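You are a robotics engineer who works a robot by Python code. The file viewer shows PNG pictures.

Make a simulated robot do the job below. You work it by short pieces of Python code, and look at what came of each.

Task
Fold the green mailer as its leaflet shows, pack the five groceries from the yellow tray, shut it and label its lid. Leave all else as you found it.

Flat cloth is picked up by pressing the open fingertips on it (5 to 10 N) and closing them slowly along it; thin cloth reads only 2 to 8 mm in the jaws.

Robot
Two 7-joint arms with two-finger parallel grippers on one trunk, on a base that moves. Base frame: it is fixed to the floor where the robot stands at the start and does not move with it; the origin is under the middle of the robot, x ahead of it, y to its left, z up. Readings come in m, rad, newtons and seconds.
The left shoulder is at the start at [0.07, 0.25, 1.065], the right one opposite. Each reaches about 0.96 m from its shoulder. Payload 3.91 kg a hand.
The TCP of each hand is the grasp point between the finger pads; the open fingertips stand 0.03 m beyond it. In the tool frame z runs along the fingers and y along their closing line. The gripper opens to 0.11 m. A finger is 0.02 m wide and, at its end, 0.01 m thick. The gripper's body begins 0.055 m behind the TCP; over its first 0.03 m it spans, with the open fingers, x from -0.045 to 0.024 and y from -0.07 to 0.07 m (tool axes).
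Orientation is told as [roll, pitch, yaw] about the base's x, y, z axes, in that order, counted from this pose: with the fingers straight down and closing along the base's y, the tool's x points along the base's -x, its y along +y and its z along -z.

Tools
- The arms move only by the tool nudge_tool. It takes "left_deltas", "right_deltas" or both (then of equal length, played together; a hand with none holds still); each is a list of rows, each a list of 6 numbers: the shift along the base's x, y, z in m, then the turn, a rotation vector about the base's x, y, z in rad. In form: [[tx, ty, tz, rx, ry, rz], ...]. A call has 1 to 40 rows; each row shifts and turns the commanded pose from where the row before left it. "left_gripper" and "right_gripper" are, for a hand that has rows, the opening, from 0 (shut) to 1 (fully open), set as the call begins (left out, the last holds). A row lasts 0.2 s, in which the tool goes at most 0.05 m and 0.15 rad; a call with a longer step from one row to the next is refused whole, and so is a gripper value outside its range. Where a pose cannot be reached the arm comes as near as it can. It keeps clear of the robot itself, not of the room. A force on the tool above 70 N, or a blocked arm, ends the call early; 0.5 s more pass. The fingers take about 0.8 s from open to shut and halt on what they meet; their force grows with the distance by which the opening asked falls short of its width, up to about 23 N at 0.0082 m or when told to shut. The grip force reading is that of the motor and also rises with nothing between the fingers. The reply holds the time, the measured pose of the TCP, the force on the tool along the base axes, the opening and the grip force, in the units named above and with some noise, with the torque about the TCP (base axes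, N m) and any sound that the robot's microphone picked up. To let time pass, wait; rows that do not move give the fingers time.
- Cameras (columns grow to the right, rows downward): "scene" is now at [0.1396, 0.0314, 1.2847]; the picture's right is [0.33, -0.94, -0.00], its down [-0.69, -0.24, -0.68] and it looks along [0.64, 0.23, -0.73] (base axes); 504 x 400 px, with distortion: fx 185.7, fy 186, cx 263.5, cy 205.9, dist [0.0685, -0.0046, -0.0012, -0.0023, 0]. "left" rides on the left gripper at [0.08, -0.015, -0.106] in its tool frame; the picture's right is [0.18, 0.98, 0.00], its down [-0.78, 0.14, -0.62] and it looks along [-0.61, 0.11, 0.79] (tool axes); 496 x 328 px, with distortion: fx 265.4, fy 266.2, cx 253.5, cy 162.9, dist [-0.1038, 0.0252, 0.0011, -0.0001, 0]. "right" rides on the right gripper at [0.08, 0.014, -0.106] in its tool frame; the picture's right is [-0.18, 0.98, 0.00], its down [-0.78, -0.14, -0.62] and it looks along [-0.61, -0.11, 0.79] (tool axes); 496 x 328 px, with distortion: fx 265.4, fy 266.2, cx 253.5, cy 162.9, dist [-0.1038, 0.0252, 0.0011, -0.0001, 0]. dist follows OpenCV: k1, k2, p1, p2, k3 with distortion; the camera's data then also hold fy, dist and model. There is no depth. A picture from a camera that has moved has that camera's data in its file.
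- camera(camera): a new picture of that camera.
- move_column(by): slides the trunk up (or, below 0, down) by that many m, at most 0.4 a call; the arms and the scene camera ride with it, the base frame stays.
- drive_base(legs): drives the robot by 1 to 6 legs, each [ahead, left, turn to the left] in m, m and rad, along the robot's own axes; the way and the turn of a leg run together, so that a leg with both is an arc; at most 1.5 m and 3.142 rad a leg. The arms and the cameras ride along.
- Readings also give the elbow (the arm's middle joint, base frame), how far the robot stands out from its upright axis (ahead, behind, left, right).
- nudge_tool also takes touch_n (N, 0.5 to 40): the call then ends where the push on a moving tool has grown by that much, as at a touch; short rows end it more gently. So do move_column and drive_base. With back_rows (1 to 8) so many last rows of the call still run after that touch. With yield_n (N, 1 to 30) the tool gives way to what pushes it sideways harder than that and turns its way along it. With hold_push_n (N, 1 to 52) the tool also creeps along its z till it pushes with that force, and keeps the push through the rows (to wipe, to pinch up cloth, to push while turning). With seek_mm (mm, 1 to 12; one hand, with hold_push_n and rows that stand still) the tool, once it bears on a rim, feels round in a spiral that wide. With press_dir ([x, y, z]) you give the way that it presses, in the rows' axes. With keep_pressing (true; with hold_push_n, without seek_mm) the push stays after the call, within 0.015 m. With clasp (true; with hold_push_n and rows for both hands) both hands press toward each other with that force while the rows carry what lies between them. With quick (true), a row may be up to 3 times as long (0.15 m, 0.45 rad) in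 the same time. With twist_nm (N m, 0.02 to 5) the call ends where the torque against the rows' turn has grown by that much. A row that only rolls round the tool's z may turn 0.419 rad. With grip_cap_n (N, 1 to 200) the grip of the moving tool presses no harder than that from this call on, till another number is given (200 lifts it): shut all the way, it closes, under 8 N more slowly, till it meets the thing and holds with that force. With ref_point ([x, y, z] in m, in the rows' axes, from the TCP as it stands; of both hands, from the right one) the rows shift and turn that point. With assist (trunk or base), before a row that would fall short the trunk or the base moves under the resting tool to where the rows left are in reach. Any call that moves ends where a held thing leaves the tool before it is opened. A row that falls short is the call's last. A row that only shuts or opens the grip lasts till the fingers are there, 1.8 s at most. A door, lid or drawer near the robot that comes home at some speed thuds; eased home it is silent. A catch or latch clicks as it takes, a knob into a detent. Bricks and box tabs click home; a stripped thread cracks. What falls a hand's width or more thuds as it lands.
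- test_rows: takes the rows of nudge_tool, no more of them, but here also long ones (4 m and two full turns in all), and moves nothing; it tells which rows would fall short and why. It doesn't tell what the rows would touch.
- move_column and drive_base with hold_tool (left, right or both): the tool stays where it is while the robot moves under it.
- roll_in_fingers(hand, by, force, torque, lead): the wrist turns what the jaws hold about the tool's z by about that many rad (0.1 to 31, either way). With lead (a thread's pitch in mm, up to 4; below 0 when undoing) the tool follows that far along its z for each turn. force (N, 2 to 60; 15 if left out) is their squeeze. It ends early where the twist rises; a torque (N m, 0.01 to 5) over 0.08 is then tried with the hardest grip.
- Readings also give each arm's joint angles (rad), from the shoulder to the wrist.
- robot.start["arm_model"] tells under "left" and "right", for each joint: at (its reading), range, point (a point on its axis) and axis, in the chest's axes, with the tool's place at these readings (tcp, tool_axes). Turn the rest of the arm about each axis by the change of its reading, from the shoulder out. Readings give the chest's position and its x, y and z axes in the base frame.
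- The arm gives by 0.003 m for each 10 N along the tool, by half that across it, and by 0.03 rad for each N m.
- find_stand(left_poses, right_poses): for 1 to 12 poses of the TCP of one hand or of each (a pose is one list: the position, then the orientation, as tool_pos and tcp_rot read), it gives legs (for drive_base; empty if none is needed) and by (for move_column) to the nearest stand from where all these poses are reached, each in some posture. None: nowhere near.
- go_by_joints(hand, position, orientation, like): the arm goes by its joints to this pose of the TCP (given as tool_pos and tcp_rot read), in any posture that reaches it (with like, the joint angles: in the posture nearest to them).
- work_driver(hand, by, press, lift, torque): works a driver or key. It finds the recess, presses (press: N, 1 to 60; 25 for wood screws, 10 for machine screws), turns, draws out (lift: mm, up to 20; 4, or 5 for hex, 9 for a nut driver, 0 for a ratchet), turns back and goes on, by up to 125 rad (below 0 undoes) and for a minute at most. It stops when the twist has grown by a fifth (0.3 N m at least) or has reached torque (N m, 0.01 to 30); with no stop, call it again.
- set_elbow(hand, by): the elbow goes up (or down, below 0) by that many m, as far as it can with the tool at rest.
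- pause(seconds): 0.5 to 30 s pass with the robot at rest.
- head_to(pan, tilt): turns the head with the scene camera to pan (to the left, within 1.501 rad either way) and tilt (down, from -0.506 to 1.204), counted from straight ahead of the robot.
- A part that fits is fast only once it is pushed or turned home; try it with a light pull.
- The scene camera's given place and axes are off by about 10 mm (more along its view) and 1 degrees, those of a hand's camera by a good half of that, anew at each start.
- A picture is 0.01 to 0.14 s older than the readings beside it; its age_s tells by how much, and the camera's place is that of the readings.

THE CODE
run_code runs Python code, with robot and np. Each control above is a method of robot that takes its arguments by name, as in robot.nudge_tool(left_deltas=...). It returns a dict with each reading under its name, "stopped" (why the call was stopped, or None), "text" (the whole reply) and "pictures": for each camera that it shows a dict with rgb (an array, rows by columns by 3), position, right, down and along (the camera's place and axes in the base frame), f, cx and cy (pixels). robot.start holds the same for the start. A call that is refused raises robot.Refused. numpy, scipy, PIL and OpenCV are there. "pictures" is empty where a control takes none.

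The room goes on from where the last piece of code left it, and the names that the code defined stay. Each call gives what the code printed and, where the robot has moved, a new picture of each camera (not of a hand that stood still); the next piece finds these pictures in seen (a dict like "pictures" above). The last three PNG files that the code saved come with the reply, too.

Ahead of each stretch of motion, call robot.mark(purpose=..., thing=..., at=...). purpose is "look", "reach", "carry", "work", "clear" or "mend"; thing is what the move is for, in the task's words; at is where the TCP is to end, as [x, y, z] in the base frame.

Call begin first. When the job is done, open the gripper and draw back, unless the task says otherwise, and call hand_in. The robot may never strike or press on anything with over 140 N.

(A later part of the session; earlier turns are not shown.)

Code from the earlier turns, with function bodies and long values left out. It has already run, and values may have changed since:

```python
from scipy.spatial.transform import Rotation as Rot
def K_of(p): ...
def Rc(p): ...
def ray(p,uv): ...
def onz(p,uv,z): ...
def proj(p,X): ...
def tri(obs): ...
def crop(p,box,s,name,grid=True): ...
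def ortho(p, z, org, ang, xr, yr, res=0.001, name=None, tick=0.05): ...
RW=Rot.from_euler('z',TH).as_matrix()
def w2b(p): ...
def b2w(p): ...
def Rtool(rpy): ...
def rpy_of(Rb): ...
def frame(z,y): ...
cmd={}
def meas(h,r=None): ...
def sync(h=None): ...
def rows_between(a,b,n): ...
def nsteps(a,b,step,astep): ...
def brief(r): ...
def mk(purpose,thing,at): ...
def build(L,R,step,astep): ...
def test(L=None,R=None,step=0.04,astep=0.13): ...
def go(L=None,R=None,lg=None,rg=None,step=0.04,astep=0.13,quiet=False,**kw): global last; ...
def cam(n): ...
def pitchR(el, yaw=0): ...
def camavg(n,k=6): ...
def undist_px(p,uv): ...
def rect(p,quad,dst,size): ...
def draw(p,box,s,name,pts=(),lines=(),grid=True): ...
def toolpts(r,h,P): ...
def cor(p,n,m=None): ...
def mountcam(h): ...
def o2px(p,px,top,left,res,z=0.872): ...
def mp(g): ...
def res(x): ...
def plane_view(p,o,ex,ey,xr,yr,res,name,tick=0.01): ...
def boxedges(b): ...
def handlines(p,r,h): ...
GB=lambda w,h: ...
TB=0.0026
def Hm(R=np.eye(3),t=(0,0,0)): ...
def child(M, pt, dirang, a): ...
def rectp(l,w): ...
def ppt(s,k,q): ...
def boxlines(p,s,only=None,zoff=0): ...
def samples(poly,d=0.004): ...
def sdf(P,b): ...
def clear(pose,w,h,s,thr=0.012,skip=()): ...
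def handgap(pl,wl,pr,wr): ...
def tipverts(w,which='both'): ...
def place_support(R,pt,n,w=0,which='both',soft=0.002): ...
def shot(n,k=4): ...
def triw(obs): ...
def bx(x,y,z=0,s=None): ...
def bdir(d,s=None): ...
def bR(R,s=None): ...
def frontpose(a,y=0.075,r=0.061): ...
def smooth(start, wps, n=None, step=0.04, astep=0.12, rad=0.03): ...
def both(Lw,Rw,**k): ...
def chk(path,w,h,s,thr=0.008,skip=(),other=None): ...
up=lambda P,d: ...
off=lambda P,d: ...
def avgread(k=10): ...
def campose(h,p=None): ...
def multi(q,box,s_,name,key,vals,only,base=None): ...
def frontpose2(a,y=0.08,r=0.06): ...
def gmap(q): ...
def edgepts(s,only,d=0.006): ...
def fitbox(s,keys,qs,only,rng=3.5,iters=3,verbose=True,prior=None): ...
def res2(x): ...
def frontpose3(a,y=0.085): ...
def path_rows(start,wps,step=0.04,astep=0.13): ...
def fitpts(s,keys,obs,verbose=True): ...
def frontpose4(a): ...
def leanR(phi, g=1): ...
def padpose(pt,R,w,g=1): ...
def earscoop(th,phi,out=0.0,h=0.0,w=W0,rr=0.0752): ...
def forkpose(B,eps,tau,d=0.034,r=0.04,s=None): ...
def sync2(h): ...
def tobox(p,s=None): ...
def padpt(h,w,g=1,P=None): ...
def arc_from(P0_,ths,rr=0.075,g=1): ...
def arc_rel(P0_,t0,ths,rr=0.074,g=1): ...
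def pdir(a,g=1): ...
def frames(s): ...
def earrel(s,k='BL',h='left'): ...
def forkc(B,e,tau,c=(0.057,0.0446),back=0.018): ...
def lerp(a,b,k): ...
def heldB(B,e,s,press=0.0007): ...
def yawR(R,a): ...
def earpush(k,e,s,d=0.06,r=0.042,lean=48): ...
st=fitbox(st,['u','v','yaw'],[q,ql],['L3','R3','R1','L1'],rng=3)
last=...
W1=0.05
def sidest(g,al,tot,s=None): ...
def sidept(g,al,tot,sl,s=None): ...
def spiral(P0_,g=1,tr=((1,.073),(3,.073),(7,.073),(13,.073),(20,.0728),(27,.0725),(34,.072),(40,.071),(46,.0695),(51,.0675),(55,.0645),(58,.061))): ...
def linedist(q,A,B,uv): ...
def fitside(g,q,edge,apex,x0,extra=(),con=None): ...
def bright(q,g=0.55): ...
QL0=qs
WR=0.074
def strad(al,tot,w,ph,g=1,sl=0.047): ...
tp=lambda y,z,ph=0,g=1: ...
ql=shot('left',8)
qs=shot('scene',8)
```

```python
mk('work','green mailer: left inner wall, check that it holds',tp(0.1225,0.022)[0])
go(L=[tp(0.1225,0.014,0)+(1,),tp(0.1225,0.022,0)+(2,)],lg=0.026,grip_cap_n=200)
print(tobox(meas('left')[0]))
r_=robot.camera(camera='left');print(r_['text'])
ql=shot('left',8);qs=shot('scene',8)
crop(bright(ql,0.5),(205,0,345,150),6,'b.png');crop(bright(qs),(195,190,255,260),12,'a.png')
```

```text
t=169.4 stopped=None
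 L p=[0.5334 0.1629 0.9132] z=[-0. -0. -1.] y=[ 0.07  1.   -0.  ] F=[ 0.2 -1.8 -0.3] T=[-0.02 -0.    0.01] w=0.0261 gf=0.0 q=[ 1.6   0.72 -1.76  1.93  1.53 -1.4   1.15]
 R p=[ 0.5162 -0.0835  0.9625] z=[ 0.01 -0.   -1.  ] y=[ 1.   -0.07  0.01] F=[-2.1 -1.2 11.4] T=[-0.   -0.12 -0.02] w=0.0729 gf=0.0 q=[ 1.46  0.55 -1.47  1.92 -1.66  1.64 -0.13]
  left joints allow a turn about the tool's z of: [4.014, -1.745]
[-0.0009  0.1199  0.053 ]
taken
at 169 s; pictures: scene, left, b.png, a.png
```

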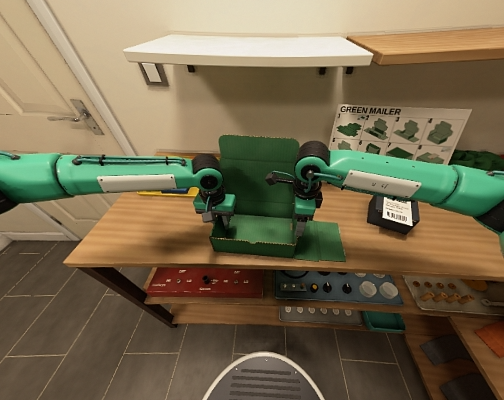

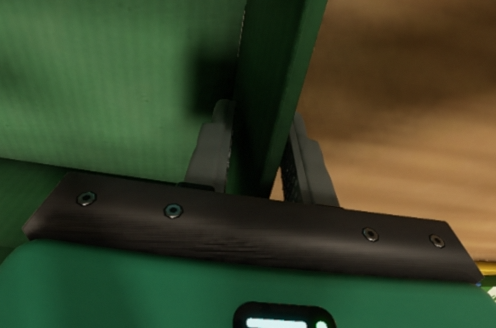

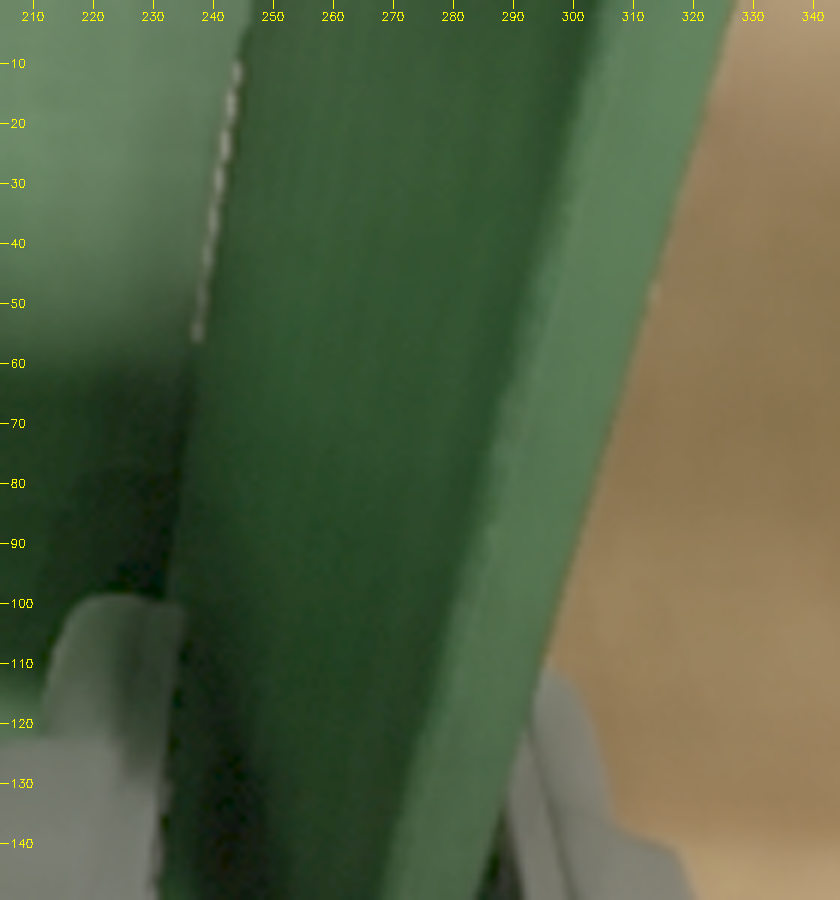

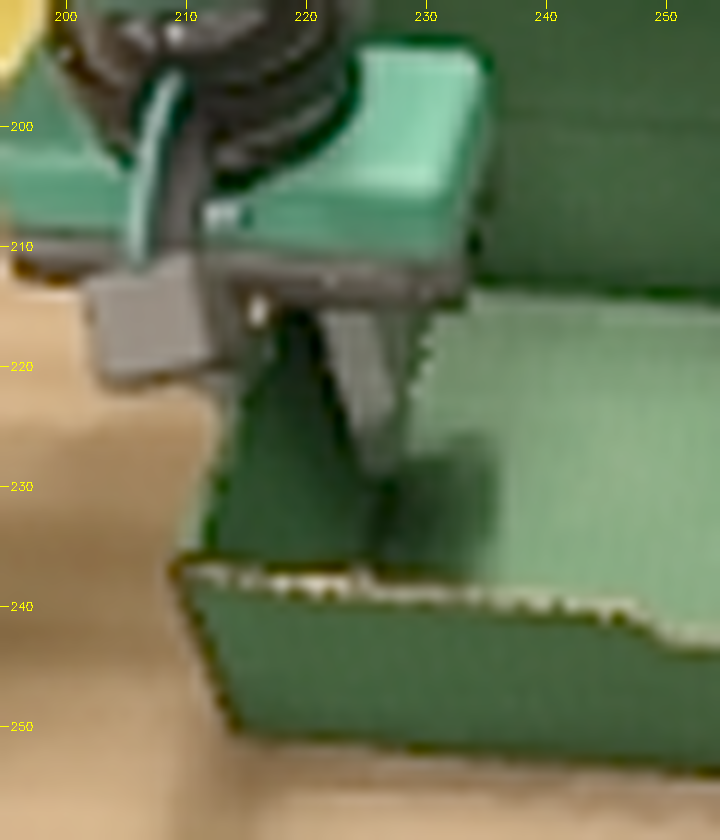

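```python
def tpp(x,y,z,pit,g=1,ph=0):
    R=bR(Rot.from_euler('y',-pit,degrees=True).as_matrix()@bR(leanR(ph,g),{'yaw':-st['yaw']}))
    return (bx(x,g*y,z)-R@np.array([0,0,0.03]),R)
P=tpp(0.022,0.1235,0.030,28);print(P[1].round(2),tobox(P[0]).round(4))
s=sidest(1,90,270)
for z in(0.030,0.02,0.015,0.012):
    P=tpp(0.022,0.1235,z,28);print(z,clear(P,0.0105,'left',s,0.012,skip=('L1','L3')),handgap(P,0.01,cmd['right'],WR))
test(L=[tpp(0.022,0.1235,0.030,28)+(4,),tpp(0.022,0.1235,0.0,28)])
# where the rail's edge is, from the hand camera
Pl=campose('left')
for uv in[(150,181),(250,193),(350,207)]:
    d=RW.T@ray(ql,uv)[0];o=b2w(ql['position']);d=d@Pl[1];o=(o-Pl[0])@Pl[1];print((o+d*(-0.055-o[2])/d[2]).round(4))
```

```text
[[-0.88  0.06  0.47]
 [ 0.06  1.   -0.03]
 [-0.47 -0.   -0.88]] [0.0079 0.1235 0.0565]
0.03 ['FL/fin- 2.5', 'BL/tip- 1.7', 'L2/fin- -3.3'] (0.097, 'body', 'cam')
0.02 ['FL/fin- 2.0', 'BL/tip- 1.7', 'L2/fin- -3.3'] (0.101, 'body', 'cam')
0.015 ['base/tip- 9.1', 'FL/fin- 1.9', 'BL/tip- 1.7', 'L2/fin- -3.3', 'table/tip+ 11.6'] (0.103, 'wrist', 'cam')
0.012 ['base/tip- 6.1', 'FL/fin- 1.9', 'BL/tip- 1.7', 'L2/fin- -3.3', 'table/tip+ 8.6'] (0.103, 'wrist', 'cam')
5 rows: every row is in reach
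[ 0.0244 -0.0323 -0.055 ]
[ 0.025  -0.0069 -0.055 ]
[ 0.0246  0.0208 -0.055 ]
at 169 s; pictures: scene
```

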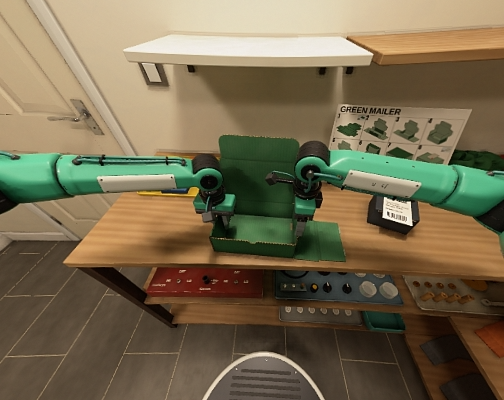

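```python
P=tpp(0.022,0.1235,0.027,28)
mk('work','green mailer: left inner wall, top down',tpp(0.022,0.1235,0.013,28)[0])
go(L=[P+(4,)],quiet=True)
go(L=[P+(10,)],lg=0.0,grip_cap_n=11,hold_push_n=36,press_dir=[0,0,-1])
Pm=meas('left');print(tobox(Pm[0]+Pm[1]@np.array([0,0,0.03])),tobox(Pm[0]+Pm[1]@np.array([0.024,0,-0.055])))
ql=shot('left',8);qs=shot('scene',8)
crop(bright(ql,0.5),(180,0,380,220),4,'b.png');crop(bright(qs),(185,190,275,270),10,'a.png')
```

```text
t=175.4 stopped=None
 L p=[0.5411 0.1669 0.8994] z=[ 0.46 -0.03 -0.89] y=[0.07 1.   0.  ] F=[ 1.   8.4 37.2] T=[ 0.13  0.95 -0.04] w=0.0095 gf=13.0 q=[ 1.54  0.8  -1.83  2.15  0.91 -1.26  1.44]
 R p=[ 0.5161 -0.0833  0.9623] z=[ 0.01 -0.   -1.  ] y=[ 1.   -0.07  0.01] F=[-0.8 -1.2 11.8] T=[-0.02  0.02  0.05] w=0.0733 gf=0.1 q=[ 1.46  0.54 -1.47  1.92 -1.66  1.64 -0.14]
  left_mean force: [-2.98, 7.27, 33.78]
  right_mean force: [-0.05, -1.8, 12.87]
  left joints allow a turn about the tool's z of: [4.887, -2.967]
  heard: click, click
[0.0204 0.1243 0.0126] [-0.0402  0.1246  0.0769]
at 175 s; pictures: scene, left, b.png, a.png
```

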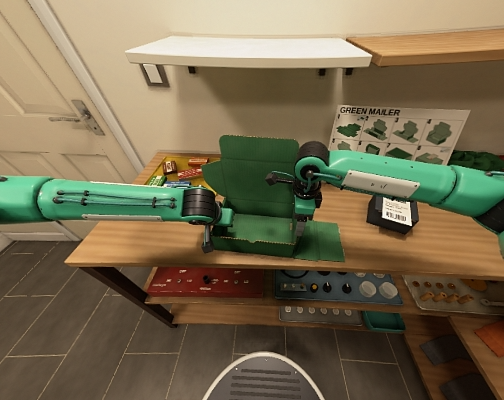

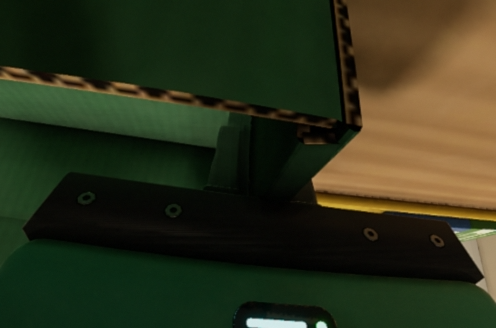

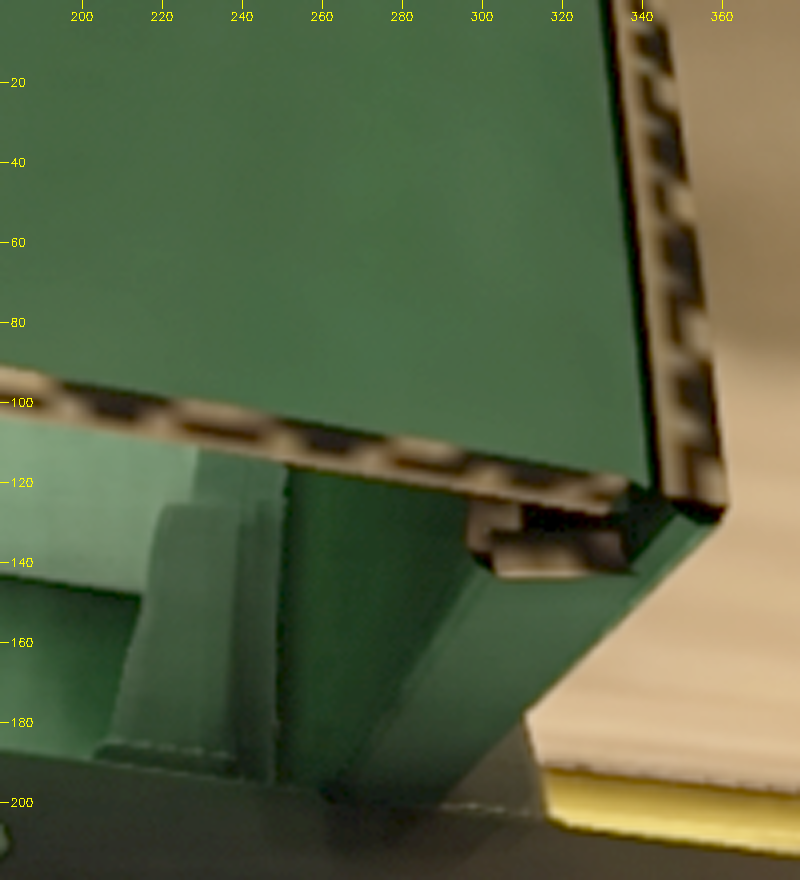

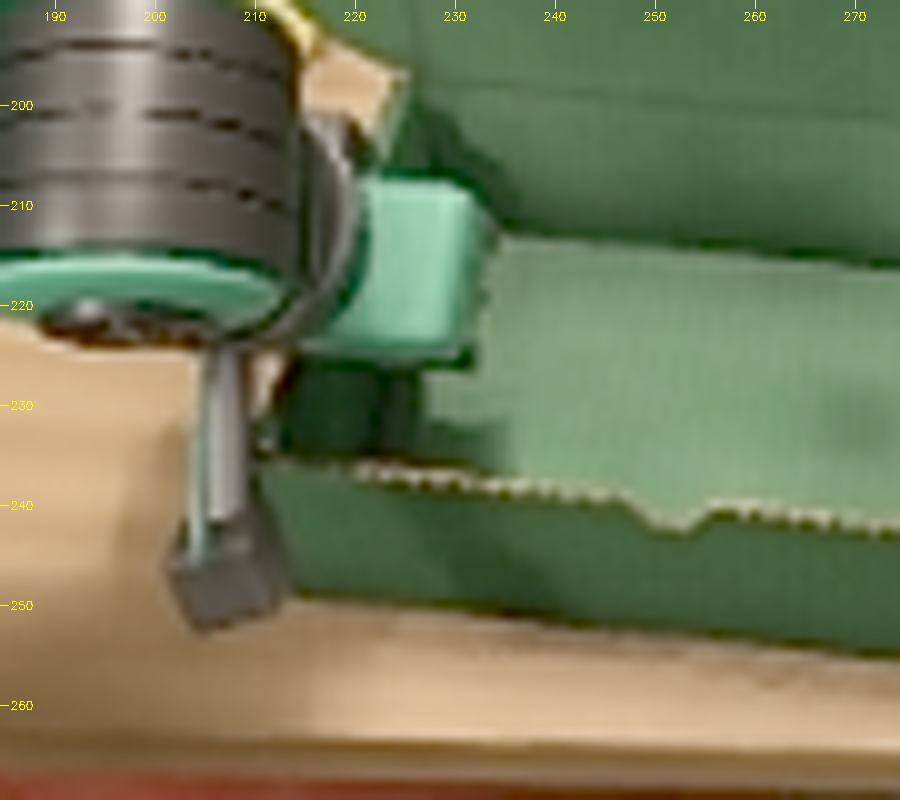

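```python
st.update(L1=90,L2=90,L3=90,FL=90,BL=90)
qr=shot('right')
s1=fitbox(st,['u','v','yaw'],[qs,qr],['R1','R3'])
s2=fitbox(st,['u','v','yaw'],[qs],['R1','R3'])
draw(bright(qs),(195,120,355,270),6,'a.png',lines=boxlines(qs,s1,only=['F','B','R1','R3','base','L3','lid','T']))
draw(bright(qr),(0,0,496,328),2,'c.png',lines=boxlines(qr,s1,only=['F','B','FR','BR','R1','R3']))
crop(QL0,(355,175,435,245),12,'b.png')
```

```text
{'u': 0.5294, 'v': 0.0446, 'yaw': -0.0855} n [57, 35] mad 0.16 bias -1.02
{'u': 0.5323, 'v': 0.0481, 'yaw': -0.0827} n [57] mad 0.17 bias -0.12
at 175 s; pictures: a.png, c.png, b.png
```

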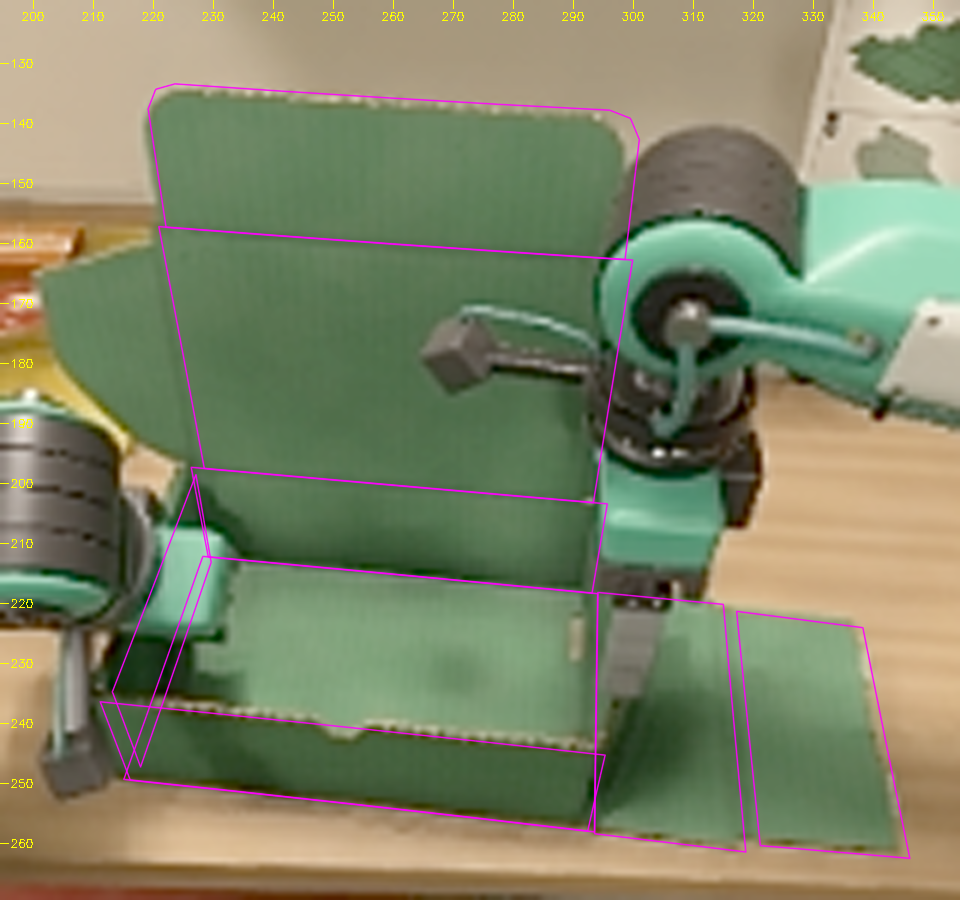

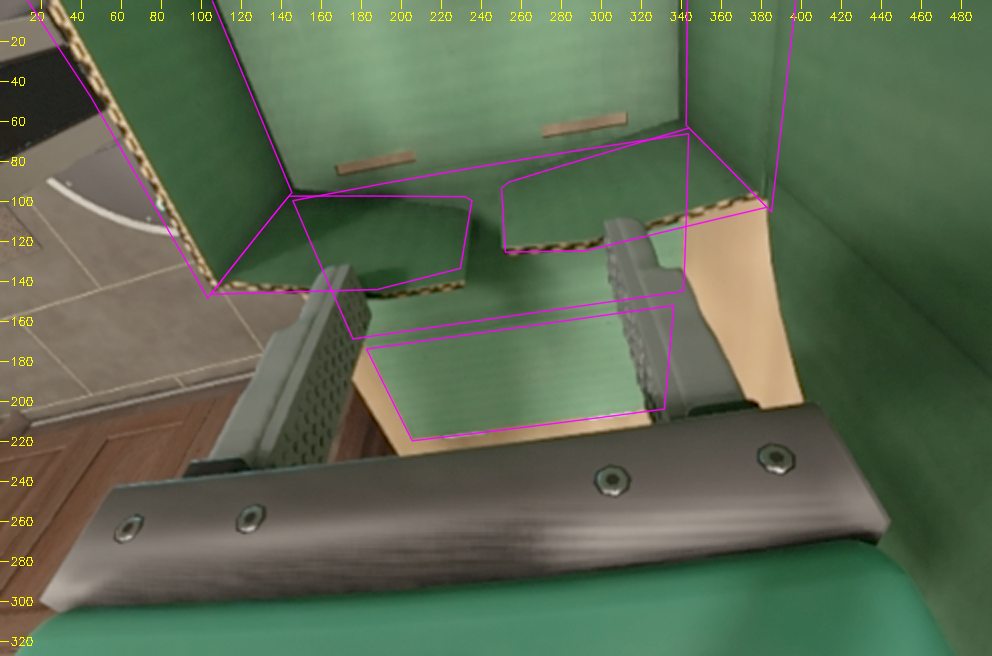

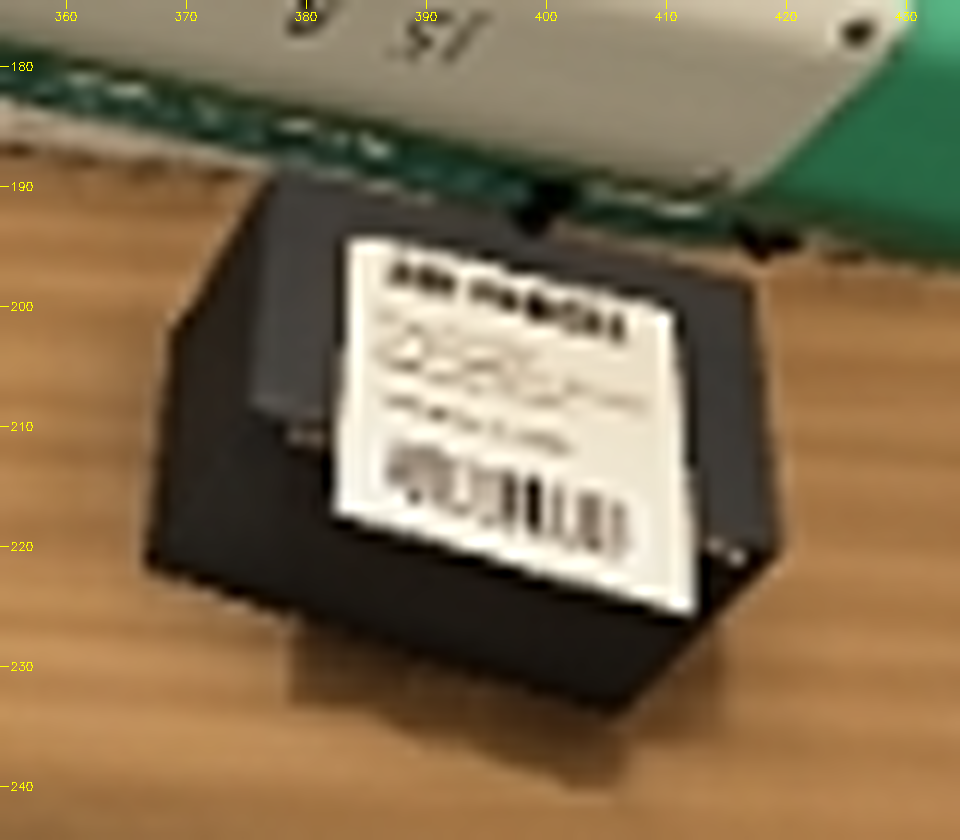

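```python
st.update(u=0.531,v=0.0468,yaw=-0.083,F=88,B=88,FR=78,BR=80)
sync2('right');cmd['right']=up(cmd['right'],-0.005)
RV=leanR(0)
pre=padpose(bx(0,-(0.2788+0.003),0.028),leanR(4.6,-1),W1,-1)
wp=[(bx(0,-0.140,0.122),yawR(RV,-88)),(bx(0,-0.20,0.12),yawR(RV,-45)),(bx(0,-0.25,0.085),yawR(leanR(4.6,-1),-8)),pre]
pr=smooth(cmd['right'],wp,step=0.035,astep=0.14)
chk(pr[1:],W1,'right',st,other=(cmd['left'],0.01))
print(len(pr),[p[0].round(3) for p in pr[-4:]])
t=test(R=pr)
if 'every row' in t['text']:
    mk('clear','green mailer: right ears',pr[1][0])
    go(L=[off(cmd['left'],bdir((0,0.002,0.009)))+(2,)],R=pr[:1],lg=0.0,quiet=True)
    mk('reach','green mailer: right side wall',pre[0])
    go(R=pr[1:],rg=W1)
    qs=shot('scene');qr=shot('right')
    s1=fitbox(st,['u','v','yaw'],[qs,qr],['R1','R3']);s2=fitbox(st,['u','v','yaw'],[qs],['R1','R3'])
    plane_view(qr,w2b(bx(0,0,0.0013)),w2b(bdir((0,-1,0))),w2b(bdir((1,0,0))),(0.10,0.30),(-0.09,0.09),0.0002,'a.png')
    draw(bright(qs),(195,150,355,270),6,'b.png',lines=boxlines(qs,s2,only=['F','B','R1','R3','base','L3','FR','BR']))
```

```text
13 [array([ 0.512, -0.184,  0.958]), array([ 0.511, -0.194,  0.951]), array([ 0.51 , -0.203,  0.941]), array([ 0.51 , -0.212,  0.92 ])]
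13 rows: every row is in reach
t=179.7 stopped=None
 L p=[0.5411 0.1671 0.8993] z=[ 0.46 -0.03 -0.89] y=[0.08 1.   0.  ] F=[-0.9  0.5 12.8] T=[0.02 0.39 0.  ] w=0.0094 gf=13.5 q=[ 1.54  0.8  -1.83  2.16  0.91 -1.26  1.44]
 R p=[ 0.5125 -0.2128  0.9203] z=[ 0.01  0.08 -1.  ] y=[0.08 0.99 0.08] F=[-0.6 -0.3  0.6] T=[-0.01  0.06  0.01] w=0.0501 gf=0.0 q=[ 1.36  0.9  -1.46  2.03 -1.69  1.5  -1.94]
  right joints allow a turn about the tool's z of: [4.887, -1.047]
{'u': 0.5273, 'v': 0.0474, 'yaw': -0.0701} n [58, 43] mad 0.33 bias -0.45
{'u': 0.5318, 'v': 0.0475, 'yaw': -0.0842} n [59] mad 0.1 bias -0.13
at 180 s; pictures: scene, right, a.png, b.png
```

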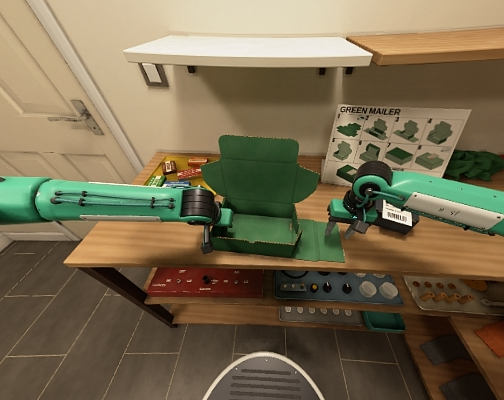

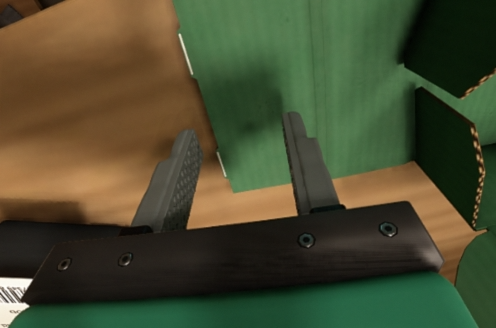

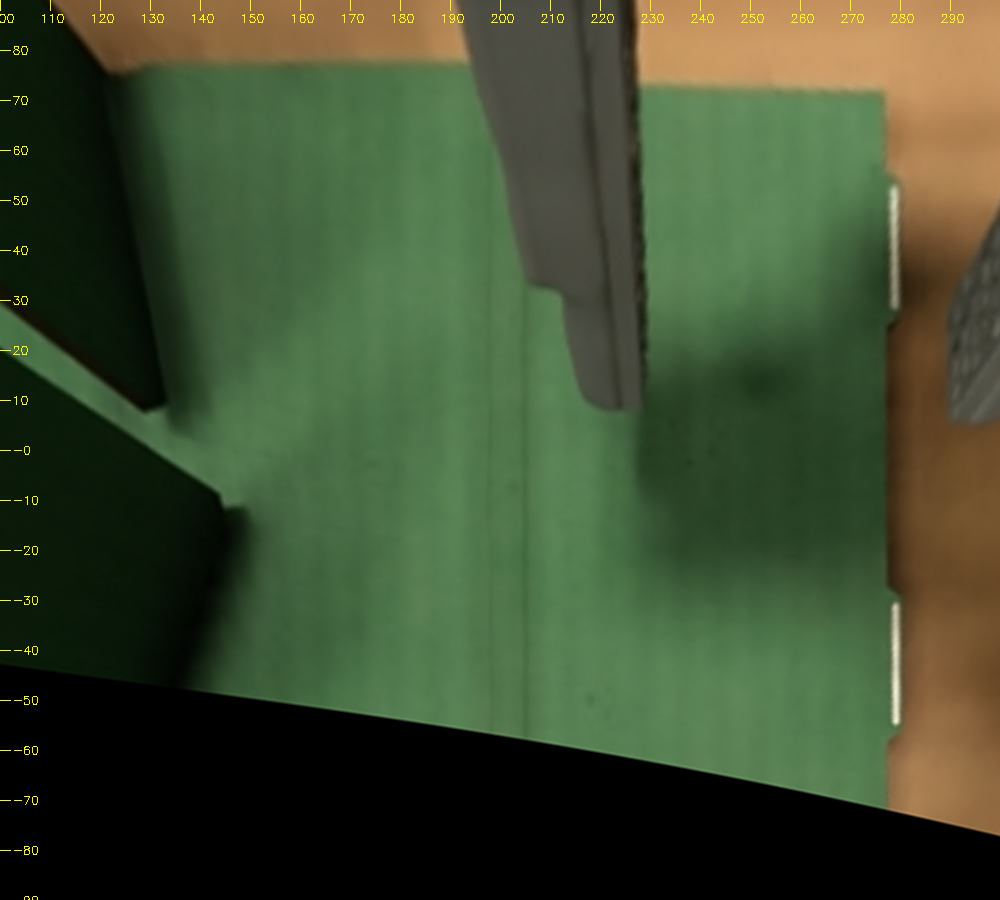

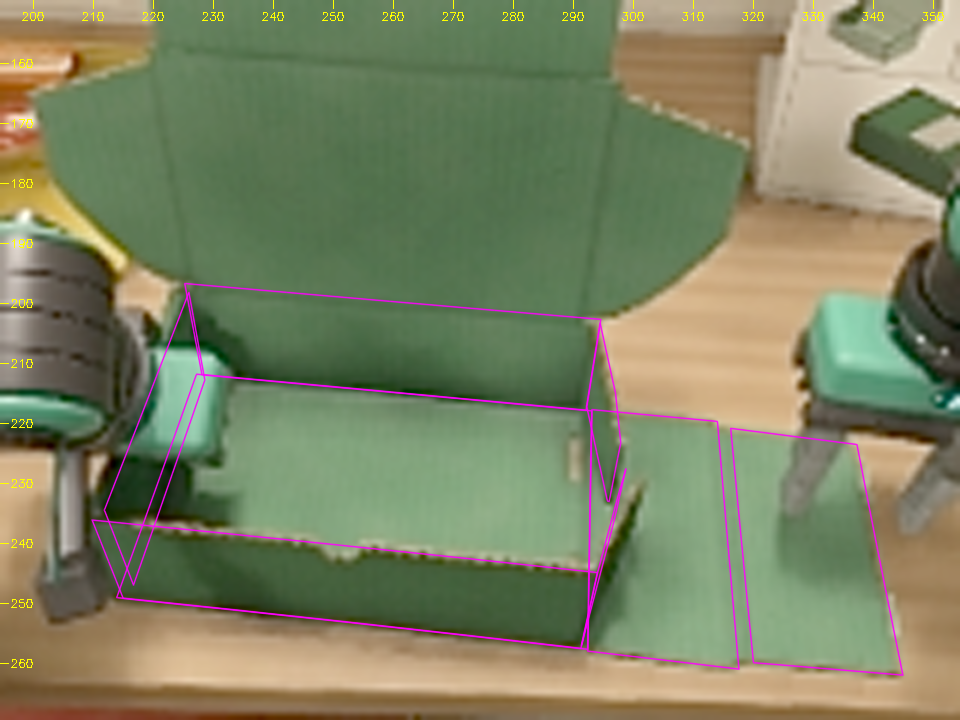

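```python
st['FR']=71;st['BR']=81
W2=0.085;X2=-0.013
Pd=padpose(bx(X2,-0.2808,0.007),leanR(2.9,-1),W2,-1)
Pe=padpose(bx(X2,-0.2806,-0.004),leanR(2.9,-1),W2,-1)
sync2('right')
mk('reach','green mailer: right side wall',Pe[0])
go(R=[Pd[:2]+(3,)],rg=W2,quiet=True)
go(R=[Pe[:2]+(4,)],touch_n=2.0,quiet=True)
print(last['stopped'],b2w(last['right_ft_force']).round(1),tobox(padpt('right',W2,-1,campose('right'))),tobox(padpt('right',W2,-1)))
qr=shot('right');crop(qr,(100,40,380,230),4,'a.png')
```

```text
stopped in row 4 (right hand): the force on the tool changed by as much as was asked; the commanded pose now lies on the row's line, as far along as the tool got [ 0.7 -0.3 -0.2] [-0.0133 -0.2796 -0.0001] [-0.0129 -0.2795 -0.0001]
at 182 s; pictures: scene, right, a.png
```

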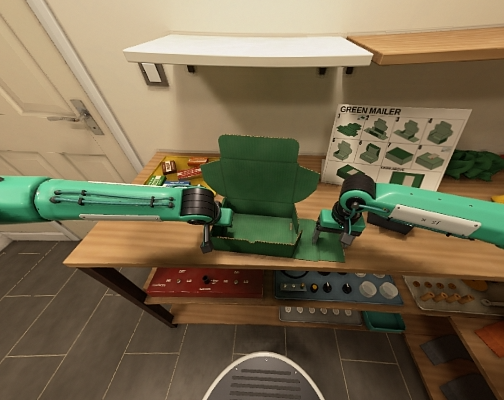

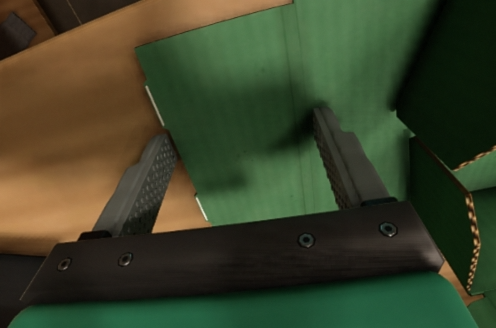

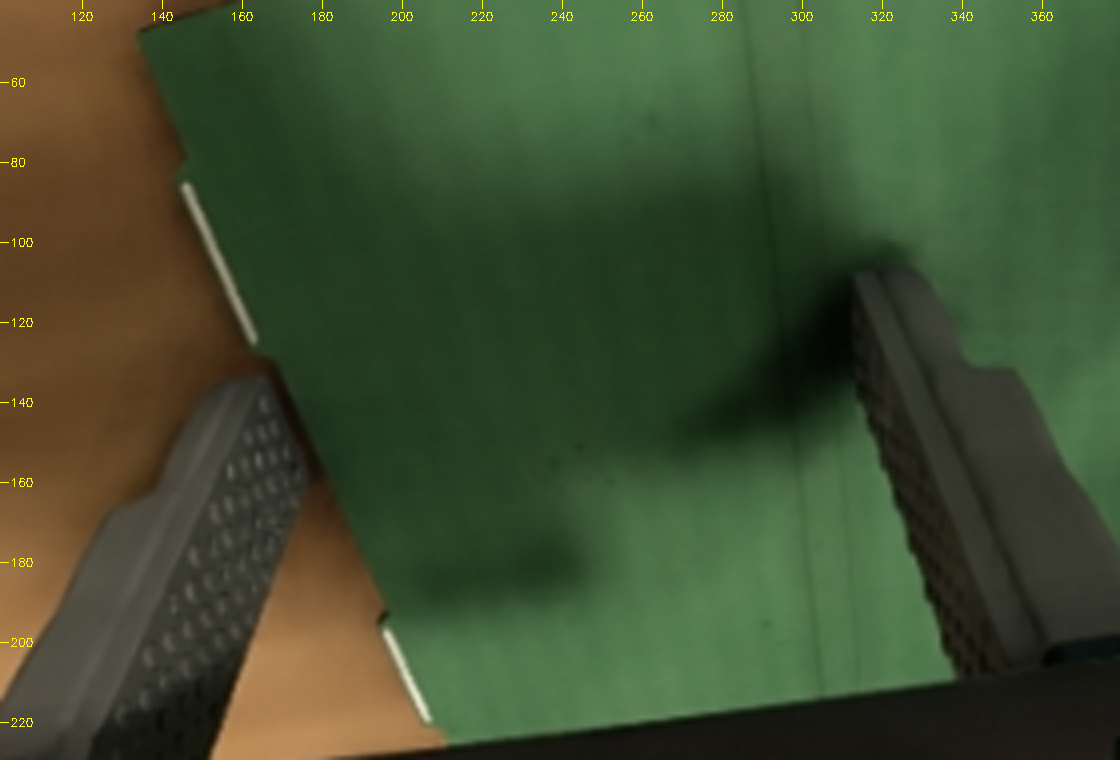

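```python
P=off(cmd['right'],bdir((0,0.004,0)))
mk('work','green mailer: right side wall',padpose(bx(X2,-0.244,0.057),leanR(2.9,-1),W2,-1)[0])
go(R=[P+(1,),P+(4,)],hold_push_n=6,press_dir=pdir(0,-1),quiet=True)
F=b2w(last['right_mean force']);print(F.round(1),last['right_finger_force'],tobox(padpt('right',W2,-1)).round(4))
if F[1]<-4.5 and last['right_finger_force']>2:
    sync2('right');arc=spiral(cmd['right'],-1)
    go(R=arc,hold_push_n=6,press_dir=pdir(24,-1))
    print(tobox(padpt('right',W2,-1,arc[-1])),tobox(padpt('right',W2,-1,campose('right'))),tobox(padpt('right',W2,-1)))
qr=shot('right');qs=shot('scene')
s=sidest(-1,0,56)
draw(qs,(200,170,380,280),6,'a.png',lines=boxlines(qs,s,only=['R1','R2','R3']));draw(qr,(0,0,496,328),2,'b.png',lines=boxlines(qr,s,only=['R1','R2','R3','FR','BR']))
```

```text
[-0.2 -4.9 -0.1] 2.8 [-0.014  -0.2743  0.0001]
t=186.2 stopped=None
 L p=[0.541  0.1695 0.8983] z=[ 0.45 -0.03 -0.89] y=[0.07 1.   0.01] F=[0.5 5.8 2.5] T=[ 0.06  0.37 -0.09] w=0.0094 gf=12.6 q=[ 1.54  0.81 -1.82  2.16  0.92 -1.26  1.42]
 R p=[ 0.502  -0.1522  0.948 ] z=[ 0.    0.04 -1.  ] y=[0.09 1.   0.04] F=[ 0.5 -4.5  2.2] T=[-0.21  0.05  0.03] w=0.0861 gf=2.3 q=[ 1.4   0.75 -1.44  2.04 -1.67  1.6  -1.77]
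  right joints allow a turn about the tool's z of: [4.887, -1.222]
[-0.0142 -0.2338  0.0516] [-0.015  -0.2405  0.0561] [-0.0126 -0.242   0.0561]
at 186 s; pictures: scene, right, a.png, b.png
```

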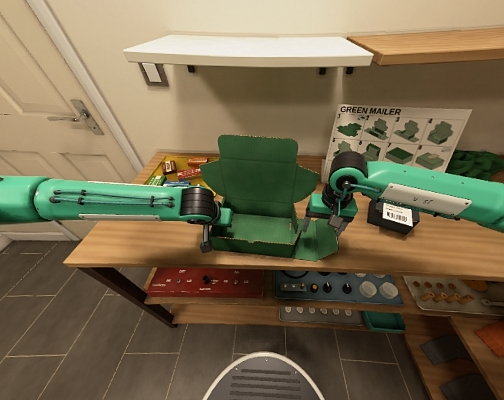

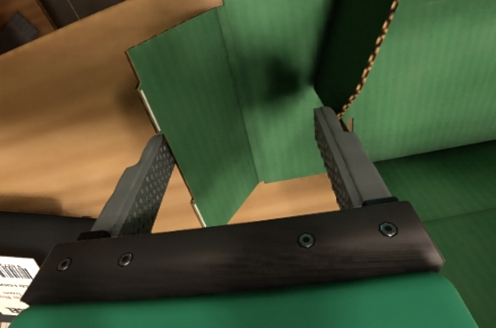

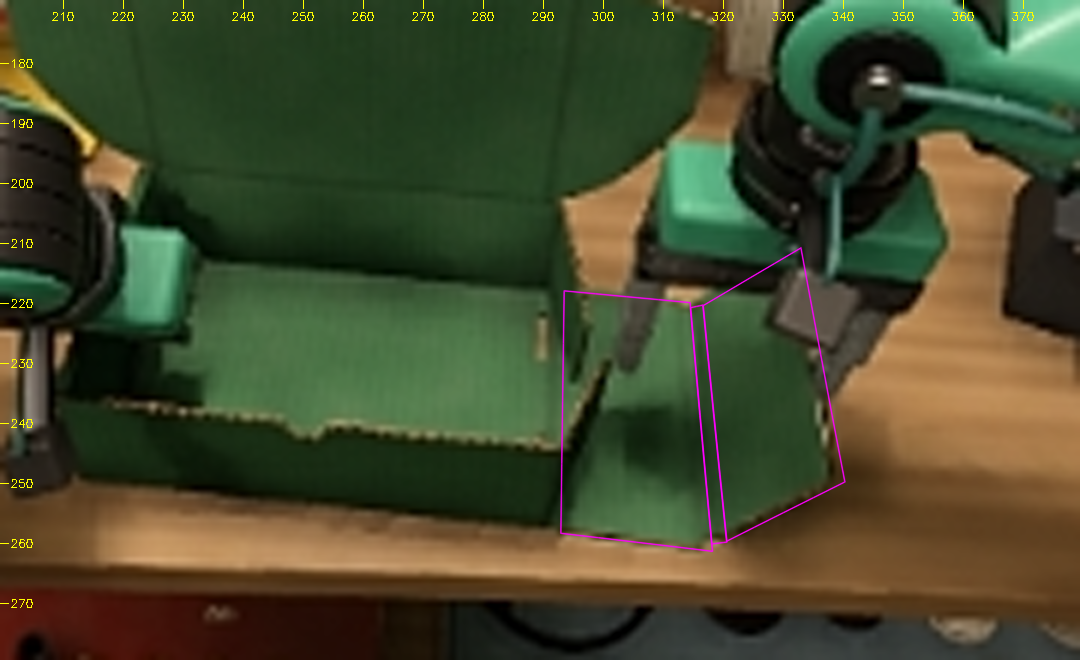

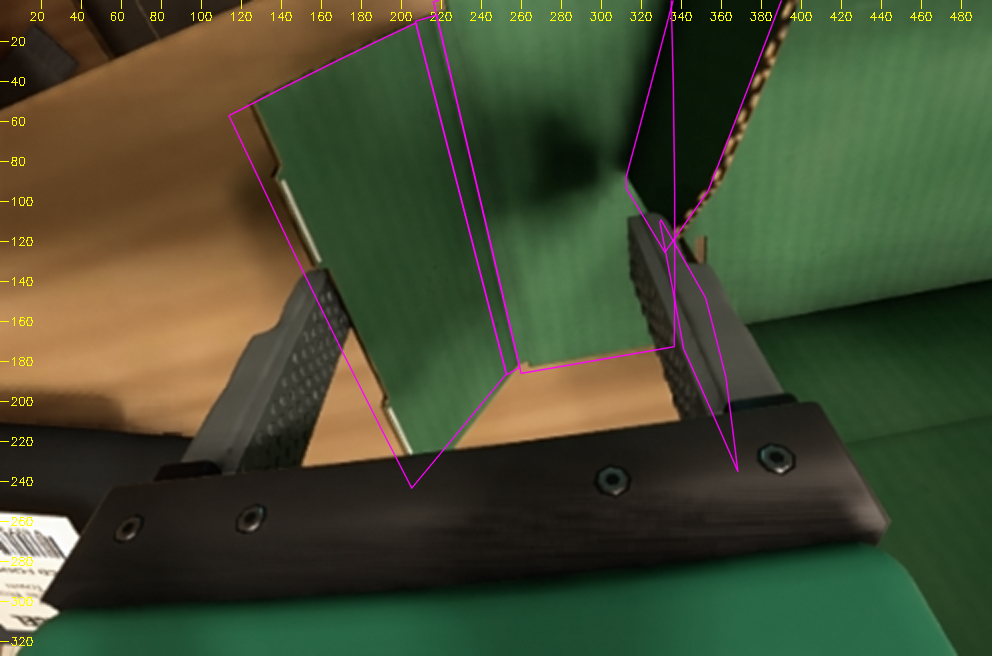

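```python
st['v']=0.049
def sidept(g,al,tot,sl,s=None,x=0.0):
    return ppt(sidest(g,al,tot,s),('L' if g>0 else 'R')+'3',(sl,-g*x,-TB/2))
print(tobox(sidept(-1,0,0,0.04,x=-0.013)),tobox(sidept(1,0,0,0.04,x=-0.013)))
sync2('right');cmd['right']=off(cmd['right'],bdir((0,0.001,-0.0005)))
seq=[(0,63,0.058,3),(0,71,0.050,3),(0,80,0.040,4),(2,88,0.038,4),(9,97,0.039,8),(19,109,0.040,16),(30,122,0.042,22)]
path=[padpose(sidept(-1,al,tot,sl,x=X2),leanR(ph,-1),W2,-1) for al,tot,sl,ph in seq]
mk('work','green mailer: right side wall',path[-1][0])
go(L=[up(cmd['left'],-0.006)+(1,)],R=[path[0][:2]+(2,),path[1][:2]+(2,)]+path[2:])
qr=shot('right');qs=shot('scene')
s=sidest(-1,30,122)
draw(bright(qs),(200,170,380,280),6,'a.png',lines=boxlines(qs,s,only=['R1','R2','R3']));draw(bright(qr),(0,0,496,328),2,'b.png',lines=boxlines(qr,s,only=['R1','R2','R3','FR','BR']))
```

```text
[-0.013  -0.2465 -0.0013] [-0.013   0.2465 -0.0013]
t=188.4 stopped=None
 L p=[0.541  0.1691 0.8983] z=[ 0.45 -0.03 -0.89] y=[0.08 1.   0.01] F=[ 0.2  6.1 14.4] T=[ 0.02  0.43 -0.16] w=0.0094 gf=12.8 q=[ 1.54  0.81 -1.82  2.15  0.92 -1.26  1.42]
 R p=[ 0.5069 -0.0901  0.9843] z=[ 0.03  0.38 -0.93] y=[0.07 0.92 0.38] F=[-1.1 -1.6  0.3] T=[-0.09  0.02 -0.01] w=0.0854 gf=0.6 q=[ 1.34  0.74 -1.3   2.05 -1.6   1.37 -1.79]
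  left joints allow a turn about the tool's z of: [4.887, -2.967]
  right joints allow a turn about the tool's z of: [4.712, -1.222]
at 189 s; pictures: scene, right, a.png, b.png
```

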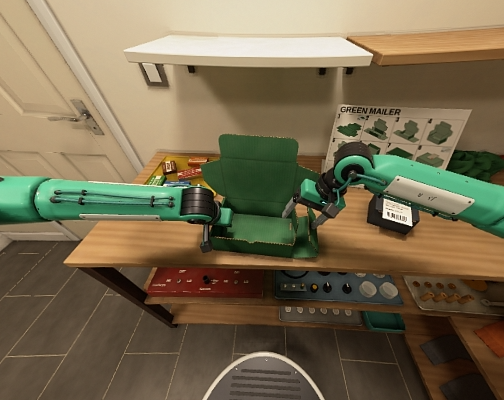

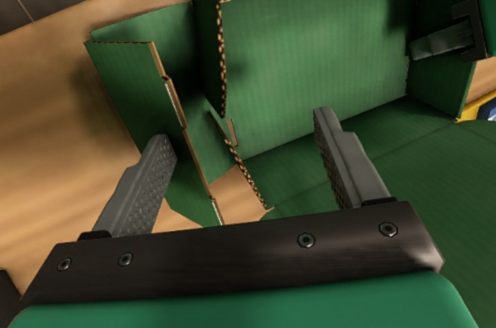

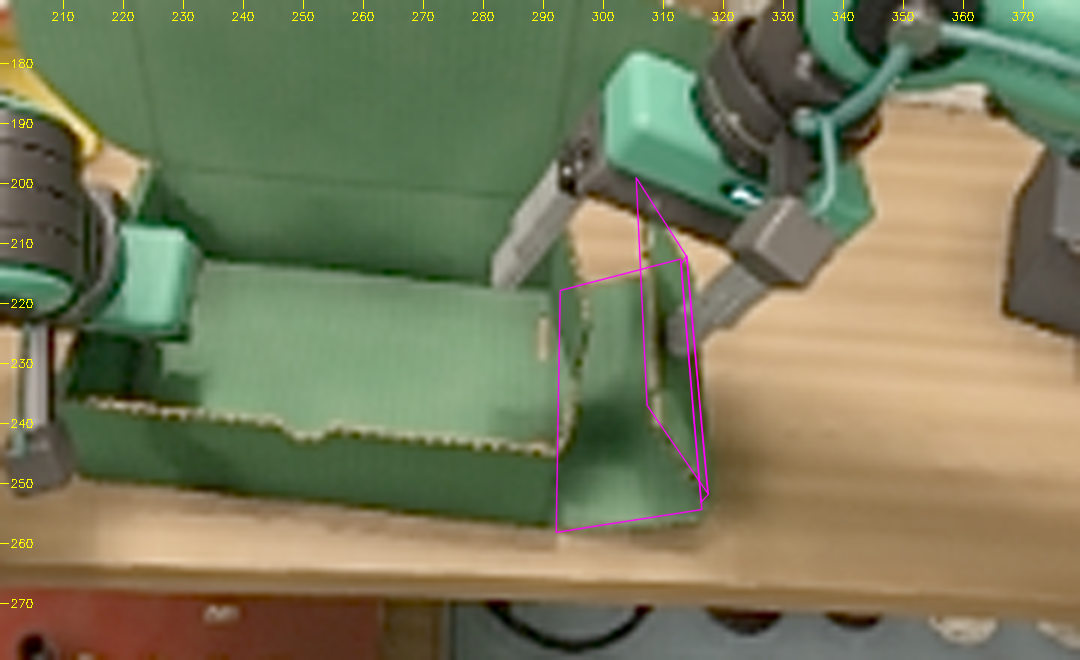

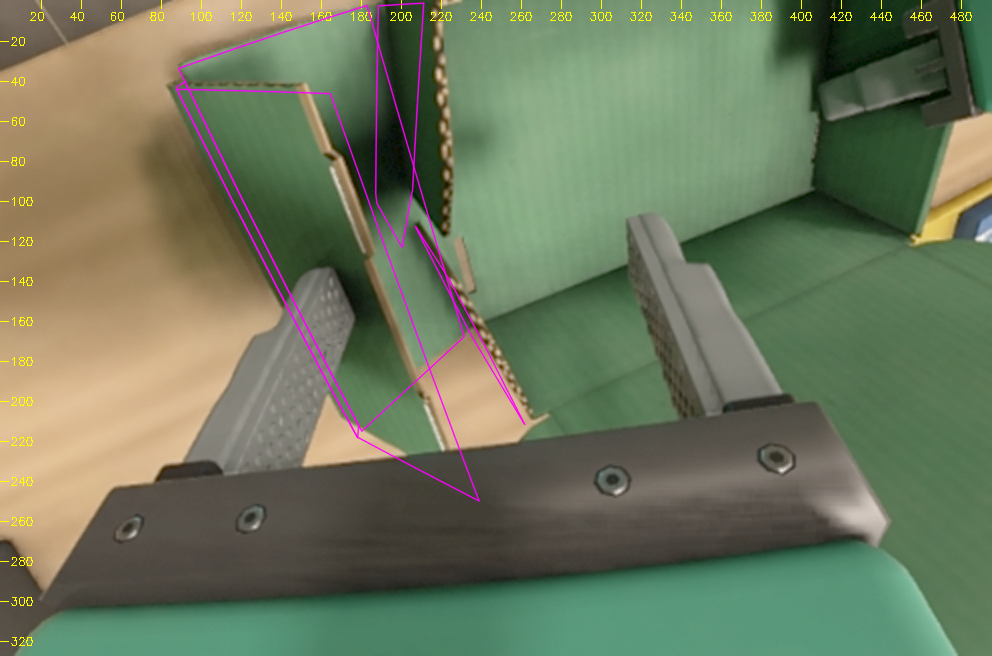

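```python
crop(bright(qr),(130,0,330,230),4.5,'a.png')
x=fitside(-1,qr,[(190,150),(205,185),(157,60)],[(110,100),(135,147)],[25,120],con=1)
s=sidest(-1,*x)
print(frames(s)['FR'][1],frames(s)['BR'][1])
s2=fitpts(s,['FR','BR'],[(qr,'FR',(.075,-.057,0),(224,136)),(qr,'BR',(.075,.057,0),(222,117))])
draw(bright(qr),(60,0,330,230),4,'b.png',lines=boxlines(qr,s2,only=['R1','R2','R3','FR','BR','B']))
```

```text
al,tot [ 25.3 120.8] res [-1.   0.   0.6  0.3  0.5  0.3] outer [ 0.0483 -0.013  -0.0006] inner [ 0.1164 -0.013   0.051 ]
[(0, -0.0035), (0.072, -0.0035), (0.075, -0.007), (0.075, -0.057), (0.051, -0.0695), (0, -0.073)] [(0, 0.0035), (0.072, 0.0035), (0.075, 0.007), (0.075, 0.057), (0.051, 0.0695), (0, 0.073)]
{'FR': 82.0796, 'BR': 85.2713} [ -3.5 -15.7   8.8  19. ]
at 189 s; pictures: a.png, b.png
```

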